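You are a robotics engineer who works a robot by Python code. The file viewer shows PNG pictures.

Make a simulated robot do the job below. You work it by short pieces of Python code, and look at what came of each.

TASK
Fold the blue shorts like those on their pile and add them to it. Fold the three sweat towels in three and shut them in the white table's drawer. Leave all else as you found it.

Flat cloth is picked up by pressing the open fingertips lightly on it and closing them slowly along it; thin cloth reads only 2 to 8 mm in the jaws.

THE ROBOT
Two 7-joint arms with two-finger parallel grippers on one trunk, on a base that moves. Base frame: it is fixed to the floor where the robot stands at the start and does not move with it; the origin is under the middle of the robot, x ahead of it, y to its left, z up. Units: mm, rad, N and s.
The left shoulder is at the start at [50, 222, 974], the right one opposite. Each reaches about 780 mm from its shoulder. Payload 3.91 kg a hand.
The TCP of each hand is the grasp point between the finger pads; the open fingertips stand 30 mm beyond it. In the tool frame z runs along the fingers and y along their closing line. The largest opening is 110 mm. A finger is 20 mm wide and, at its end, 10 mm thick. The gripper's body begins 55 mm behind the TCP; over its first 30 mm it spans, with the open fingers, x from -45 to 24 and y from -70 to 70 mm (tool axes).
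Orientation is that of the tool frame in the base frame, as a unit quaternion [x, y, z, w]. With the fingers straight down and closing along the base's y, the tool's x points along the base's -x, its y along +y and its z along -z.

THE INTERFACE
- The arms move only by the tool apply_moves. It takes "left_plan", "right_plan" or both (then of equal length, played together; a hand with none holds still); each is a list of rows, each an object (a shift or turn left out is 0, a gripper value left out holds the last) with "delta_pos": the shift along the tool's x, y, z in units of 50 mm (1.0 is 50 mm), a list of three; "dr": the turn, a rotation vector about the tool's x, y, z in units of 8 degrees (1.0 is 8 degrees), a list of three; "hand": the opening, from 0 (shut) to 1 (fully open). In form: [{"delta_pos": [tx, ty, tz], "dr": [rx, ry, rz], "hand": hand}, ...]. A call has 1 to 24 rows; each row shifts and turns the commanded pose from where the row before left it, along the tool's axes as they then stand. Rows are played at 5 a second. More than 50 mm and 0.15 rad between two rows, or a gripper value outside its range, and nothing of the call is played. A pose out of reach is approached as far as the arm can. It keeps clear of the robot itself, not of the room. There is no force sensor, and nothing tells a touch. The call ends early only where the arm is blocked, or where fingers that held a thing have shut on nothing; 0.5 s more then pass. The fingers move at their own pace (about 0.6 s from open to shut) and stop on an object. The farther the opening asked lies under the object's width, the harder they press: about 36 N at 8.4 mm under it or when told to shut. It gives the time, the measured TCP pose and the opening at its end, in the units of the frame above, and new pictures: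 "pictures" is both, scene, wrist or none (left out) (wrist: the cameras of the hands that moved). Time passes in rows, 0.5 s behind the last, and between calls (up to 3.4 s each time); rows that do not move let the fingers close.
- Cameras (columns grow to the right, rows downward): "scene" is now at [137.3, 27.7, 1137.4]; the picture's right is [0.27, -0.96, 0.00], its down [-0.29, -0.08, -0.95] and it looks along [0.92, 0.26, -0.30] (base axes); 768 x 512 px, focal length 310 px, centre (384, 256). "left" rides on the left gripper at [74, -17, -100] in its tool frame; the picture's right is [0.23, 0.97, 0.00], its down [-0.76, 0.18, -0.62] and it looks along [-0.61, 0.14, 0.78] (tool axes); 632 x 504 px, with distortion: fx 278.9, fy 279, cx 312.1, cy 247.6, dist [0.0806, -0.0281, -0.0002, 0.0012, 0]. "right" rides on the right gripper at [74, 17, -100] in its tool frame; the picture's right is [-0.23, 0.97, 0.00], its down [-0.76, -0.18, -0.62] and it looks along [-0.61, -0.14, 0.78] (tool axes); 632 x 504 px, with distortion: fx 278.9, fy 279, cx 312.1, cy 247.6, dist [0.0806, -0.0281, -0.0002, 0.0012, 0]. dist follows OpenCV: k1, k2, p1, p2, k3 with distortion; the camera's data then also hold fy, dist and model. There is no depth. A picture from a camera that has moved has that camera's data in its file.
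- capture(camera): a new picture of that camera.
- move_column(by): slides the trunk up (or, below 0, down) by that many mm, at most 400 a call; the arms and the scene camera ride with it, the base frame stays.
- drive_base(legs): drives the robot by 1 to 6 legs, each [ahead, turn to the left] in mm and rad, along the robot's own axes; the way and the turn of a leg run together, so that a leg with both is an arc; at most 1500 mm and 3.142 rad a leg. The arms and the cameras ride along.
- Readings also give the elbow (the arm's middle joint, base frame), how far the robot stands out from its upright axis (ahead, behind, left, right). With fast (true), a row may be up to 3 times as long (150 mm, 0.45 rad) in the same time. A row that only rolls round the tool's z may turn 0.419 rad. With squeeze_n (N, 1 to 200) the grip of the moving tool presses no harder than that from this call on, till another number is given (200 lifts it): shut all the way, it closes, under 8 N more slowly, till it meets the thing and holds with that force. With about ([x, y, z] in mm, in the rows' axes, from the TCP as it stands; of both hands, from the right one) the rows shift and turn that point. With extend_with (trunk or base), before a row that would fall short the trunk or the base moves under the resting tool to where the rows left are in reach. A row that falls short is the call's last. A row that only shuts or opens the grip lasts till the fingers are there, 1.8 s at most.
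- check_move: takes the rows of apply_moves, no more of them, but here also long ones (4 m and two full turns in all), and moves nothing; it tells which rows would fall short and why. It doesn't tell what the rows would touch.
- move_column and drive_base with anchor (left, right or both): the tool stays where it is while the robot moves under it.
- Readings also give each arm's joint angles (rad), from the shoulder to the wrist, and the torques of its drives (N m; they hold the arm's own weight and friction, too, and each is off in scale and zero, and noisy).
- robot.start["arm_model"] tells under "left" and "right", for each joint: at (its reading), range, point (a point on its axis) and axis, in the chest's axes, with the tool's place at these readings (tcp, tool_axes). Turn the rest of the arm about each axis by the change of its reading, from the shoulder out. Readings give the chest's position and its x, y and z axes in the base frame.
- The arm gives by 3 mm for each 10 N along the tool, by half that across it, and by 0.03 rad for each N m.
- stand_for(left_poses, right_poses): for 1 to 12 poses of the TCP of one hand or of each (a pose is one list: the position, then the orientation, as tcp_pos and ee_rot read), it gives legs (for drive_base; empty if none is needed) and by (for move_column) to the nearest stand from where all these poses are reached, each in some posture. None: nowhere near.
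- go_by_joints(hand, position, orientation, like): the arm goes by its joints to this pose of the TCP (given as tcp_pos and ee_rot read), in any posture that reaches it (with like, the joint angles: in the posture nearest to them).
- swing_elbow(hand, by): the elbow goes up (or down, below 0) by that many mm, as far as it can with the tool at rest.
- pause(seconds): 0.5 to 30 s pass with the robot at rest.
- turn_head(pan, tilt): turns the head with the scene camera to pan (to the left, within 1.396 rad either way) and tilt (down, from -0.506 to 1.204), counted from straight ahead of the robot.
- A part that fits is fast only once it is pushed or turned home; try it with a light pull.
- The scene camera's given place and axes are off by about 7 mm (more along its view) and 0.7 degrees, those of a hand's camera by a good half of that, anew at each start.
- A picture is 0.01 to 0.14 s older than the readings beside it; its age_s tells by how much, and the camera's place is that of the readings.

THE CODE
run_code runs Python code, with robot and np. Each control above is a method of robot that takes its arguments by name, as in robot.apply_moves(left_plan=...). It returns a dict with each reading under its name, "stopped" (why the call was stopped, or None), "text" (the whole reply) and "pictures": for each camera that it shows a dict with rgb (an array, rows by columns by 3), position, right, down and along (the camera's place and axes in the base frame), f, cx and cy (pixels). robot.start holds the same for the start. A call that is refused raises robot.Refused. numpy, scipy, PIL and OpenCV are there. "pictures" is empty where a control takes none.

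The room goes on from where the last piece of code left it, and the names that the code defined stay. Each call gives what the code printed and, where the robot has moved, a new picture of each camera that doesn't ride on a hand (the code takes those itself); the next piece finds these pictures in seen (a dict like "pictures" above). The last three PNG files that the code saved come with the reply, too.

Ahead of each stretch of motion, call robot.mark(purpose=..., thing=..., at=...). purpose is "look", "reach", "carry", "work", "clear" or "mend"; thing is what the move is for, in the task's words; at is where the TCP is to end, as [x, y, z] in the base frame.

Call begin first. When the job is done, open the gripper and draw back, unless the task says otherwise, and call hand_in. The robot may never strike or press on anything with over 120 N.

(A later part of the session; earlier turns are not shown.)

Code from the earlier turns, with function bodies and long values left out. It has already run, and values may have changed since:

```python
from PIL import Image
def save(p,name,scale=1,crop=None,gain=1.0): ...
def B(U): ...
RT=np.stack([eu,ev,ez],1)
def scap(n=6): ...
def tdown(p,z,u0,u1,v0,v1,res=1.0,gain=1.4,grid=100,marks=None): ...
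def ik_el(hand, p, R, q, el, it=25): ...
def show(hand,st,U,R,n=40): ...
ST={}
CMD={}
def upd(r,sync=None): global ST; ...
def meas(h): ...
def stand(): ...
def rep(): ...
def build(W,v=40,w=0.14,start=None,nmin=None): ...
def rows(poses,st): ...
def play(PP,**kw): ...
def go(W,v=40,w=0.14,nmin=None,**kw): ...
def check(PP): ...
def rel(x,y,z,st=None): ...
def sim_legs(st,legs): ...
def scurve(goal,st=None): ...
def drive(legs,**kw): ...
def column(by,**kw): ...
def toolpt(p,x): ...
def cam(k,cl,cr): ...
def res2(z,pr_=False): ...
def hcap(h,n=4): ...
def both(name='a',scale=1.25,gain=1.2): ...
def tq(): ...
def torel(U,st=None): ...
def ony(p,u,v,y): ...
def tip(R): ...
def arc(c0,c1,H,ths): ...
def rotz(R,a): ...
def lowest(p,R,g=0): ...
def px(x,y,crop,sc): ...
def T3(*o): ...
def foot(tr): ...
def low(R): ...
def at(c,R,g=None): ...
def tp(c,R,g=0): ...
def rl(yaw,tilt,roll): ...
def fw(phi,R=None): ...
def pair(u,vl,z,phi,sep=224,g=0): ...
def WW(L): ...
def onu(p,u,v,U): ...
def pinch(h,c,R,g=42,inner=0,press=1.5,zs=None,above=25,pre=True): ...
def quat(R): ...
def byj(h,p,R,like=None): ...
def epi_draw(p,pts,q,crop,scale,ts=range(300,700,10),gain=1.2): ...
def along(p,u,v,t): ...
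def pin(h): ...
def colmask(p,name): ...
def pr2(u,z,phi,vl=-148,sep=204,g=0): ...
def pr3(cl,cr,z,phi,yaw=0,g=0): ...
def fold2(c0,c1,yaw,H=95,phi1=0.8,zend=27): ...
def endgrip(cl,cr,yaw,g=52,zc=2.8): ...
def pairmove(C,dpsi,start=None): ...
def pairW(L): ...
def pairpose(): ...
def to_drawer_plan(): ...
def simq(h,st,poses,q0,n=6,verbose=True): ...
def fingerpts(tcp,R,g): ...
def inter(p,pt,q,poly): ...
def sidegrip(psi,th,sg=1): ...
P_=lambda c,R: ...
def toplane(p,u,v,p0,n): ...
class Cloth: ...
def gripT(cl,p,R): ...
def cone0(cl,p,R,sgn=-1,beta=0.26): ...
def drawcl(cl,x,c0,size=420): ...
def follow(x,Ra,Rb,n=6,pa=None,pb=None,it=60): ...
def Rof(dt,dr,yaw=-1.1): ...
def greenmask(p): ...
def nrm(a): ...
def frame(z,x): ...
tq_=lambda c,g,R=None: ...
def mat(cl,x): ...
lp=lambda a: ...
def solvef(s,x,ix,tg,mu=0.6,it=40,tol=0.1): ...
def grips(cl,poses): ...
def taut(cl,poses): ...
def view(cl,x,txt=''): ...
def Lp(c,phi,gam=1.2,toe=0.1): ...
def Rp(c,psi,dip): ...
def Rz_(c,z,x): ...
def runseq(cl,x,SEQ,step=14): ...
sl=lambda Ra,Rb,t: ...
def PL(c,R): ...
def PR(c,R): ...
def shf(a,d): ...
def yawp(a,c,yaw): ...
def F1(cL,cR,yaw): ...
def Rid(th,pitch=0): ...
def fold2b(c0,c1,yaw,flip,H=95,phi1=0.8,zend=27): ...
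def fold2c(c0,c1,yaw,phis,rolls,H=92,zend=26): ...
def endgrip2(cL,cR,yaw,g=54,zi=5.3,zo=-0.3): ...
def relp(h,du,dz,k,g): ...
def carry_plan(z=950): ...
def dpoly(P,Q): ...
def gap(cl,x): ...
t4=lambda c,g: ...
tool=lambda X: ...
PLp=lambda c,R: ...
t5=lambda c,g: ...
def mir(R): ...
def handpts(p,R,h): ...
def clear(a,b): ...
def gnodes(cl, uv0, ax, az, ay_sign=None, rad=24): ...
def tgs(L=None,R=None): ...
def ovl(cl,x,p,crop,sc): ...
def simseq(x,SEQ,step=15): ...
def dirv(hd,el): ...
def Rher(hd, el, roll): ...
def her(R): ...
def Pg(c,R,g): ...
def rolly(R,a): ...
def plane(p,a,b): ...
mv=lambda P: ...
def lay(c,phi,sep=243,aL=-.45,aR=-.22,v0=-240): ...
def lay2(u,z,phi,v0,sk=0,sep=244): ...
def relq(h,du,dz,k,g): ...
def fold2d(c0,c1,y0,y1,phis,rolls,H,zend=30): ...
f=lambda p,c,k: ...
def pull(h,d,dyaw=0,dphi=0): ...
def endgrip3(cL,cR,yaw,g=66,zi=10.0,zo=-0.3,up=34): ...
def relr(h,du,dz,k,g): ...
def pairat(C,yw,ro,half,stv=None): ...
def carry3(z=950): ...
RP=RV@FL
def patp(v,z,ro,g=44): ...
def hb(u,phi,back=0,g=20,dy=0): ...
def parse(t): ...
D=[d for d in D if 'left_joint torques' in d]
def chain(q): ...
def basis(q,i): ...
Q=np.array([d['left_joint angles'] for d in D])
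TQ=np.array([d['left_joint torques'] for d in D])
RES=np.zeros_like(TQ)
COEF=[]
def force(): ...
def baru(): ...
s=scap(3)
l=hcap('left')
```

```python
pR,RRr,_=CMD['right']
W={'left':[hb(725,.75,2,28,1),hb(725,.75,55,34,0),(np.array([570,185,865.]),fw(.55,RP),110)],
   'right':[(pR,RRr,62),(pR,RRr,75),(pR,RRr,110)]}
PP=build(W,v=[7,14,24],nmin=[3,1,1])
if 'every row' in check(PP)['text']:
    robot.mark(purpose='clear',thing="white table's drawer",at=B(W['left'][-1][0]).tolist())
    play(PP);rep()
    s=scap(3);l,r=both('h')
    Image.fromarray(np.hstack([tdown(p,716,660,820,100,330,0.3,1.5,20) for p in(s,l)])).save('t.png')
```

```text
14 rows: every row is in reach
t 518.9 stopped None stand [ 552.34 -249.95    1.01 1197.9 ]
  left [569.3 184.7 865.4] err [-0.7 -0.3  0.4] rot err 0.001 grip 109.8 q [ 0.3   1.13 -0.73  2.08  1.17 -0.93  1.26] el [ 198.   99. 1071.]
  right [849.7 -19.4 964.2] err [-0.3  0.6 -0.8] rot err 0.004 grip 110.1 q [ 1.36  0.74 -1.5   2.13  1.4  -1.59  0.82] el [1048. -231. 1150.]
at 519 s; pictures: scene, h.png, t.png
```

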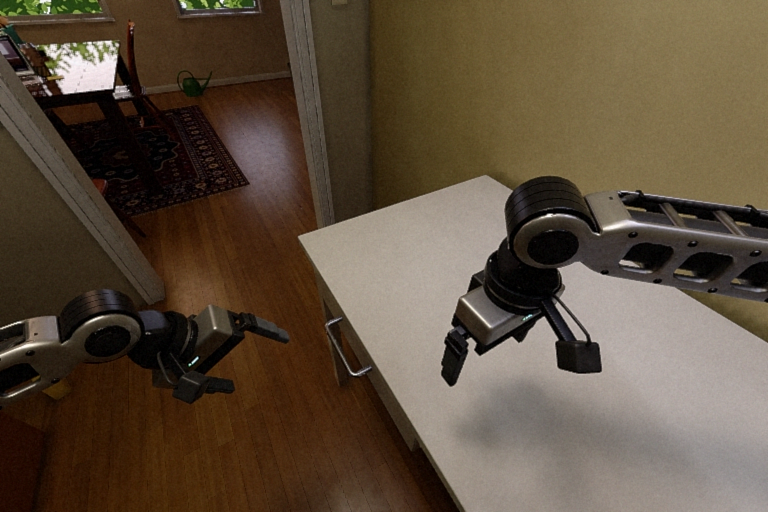

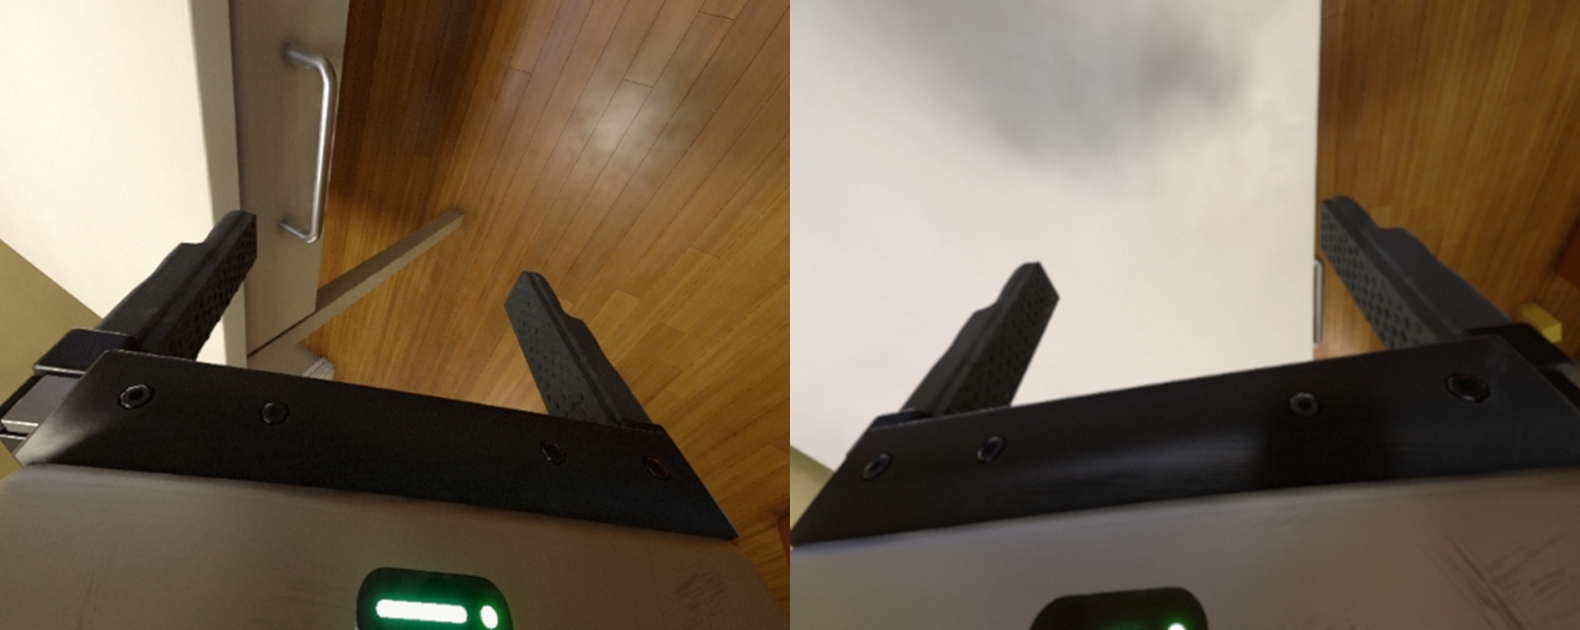

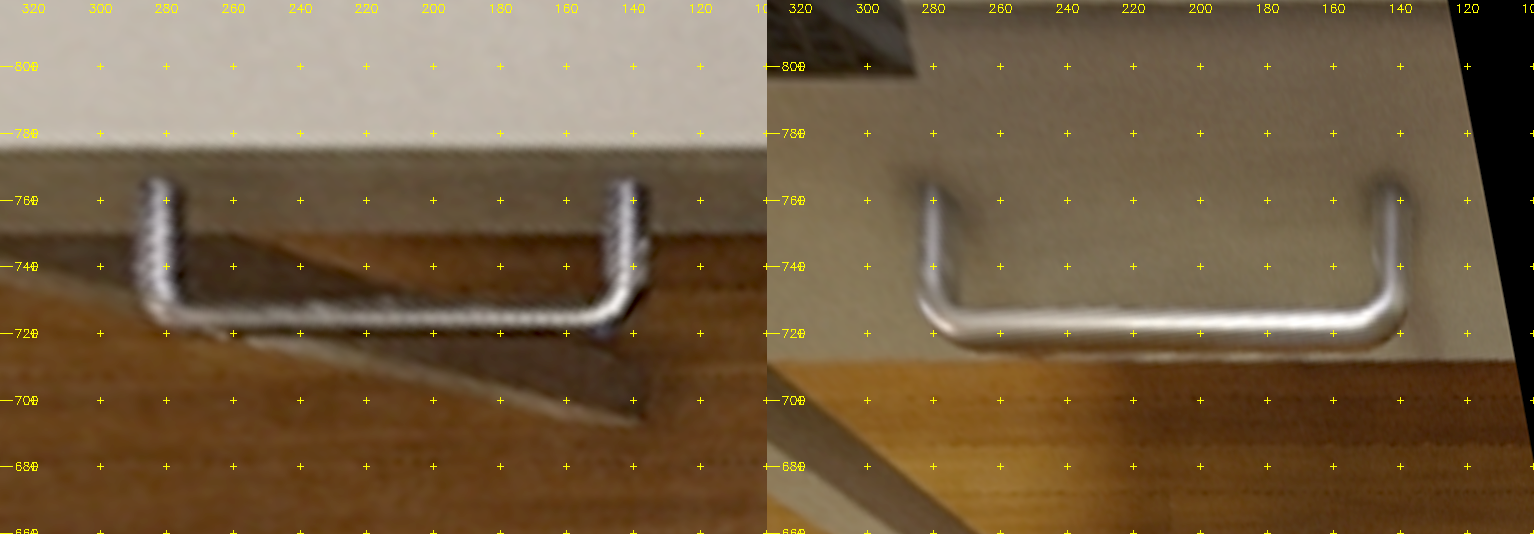

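Request:
hand_in()

```text
Handed in.
```

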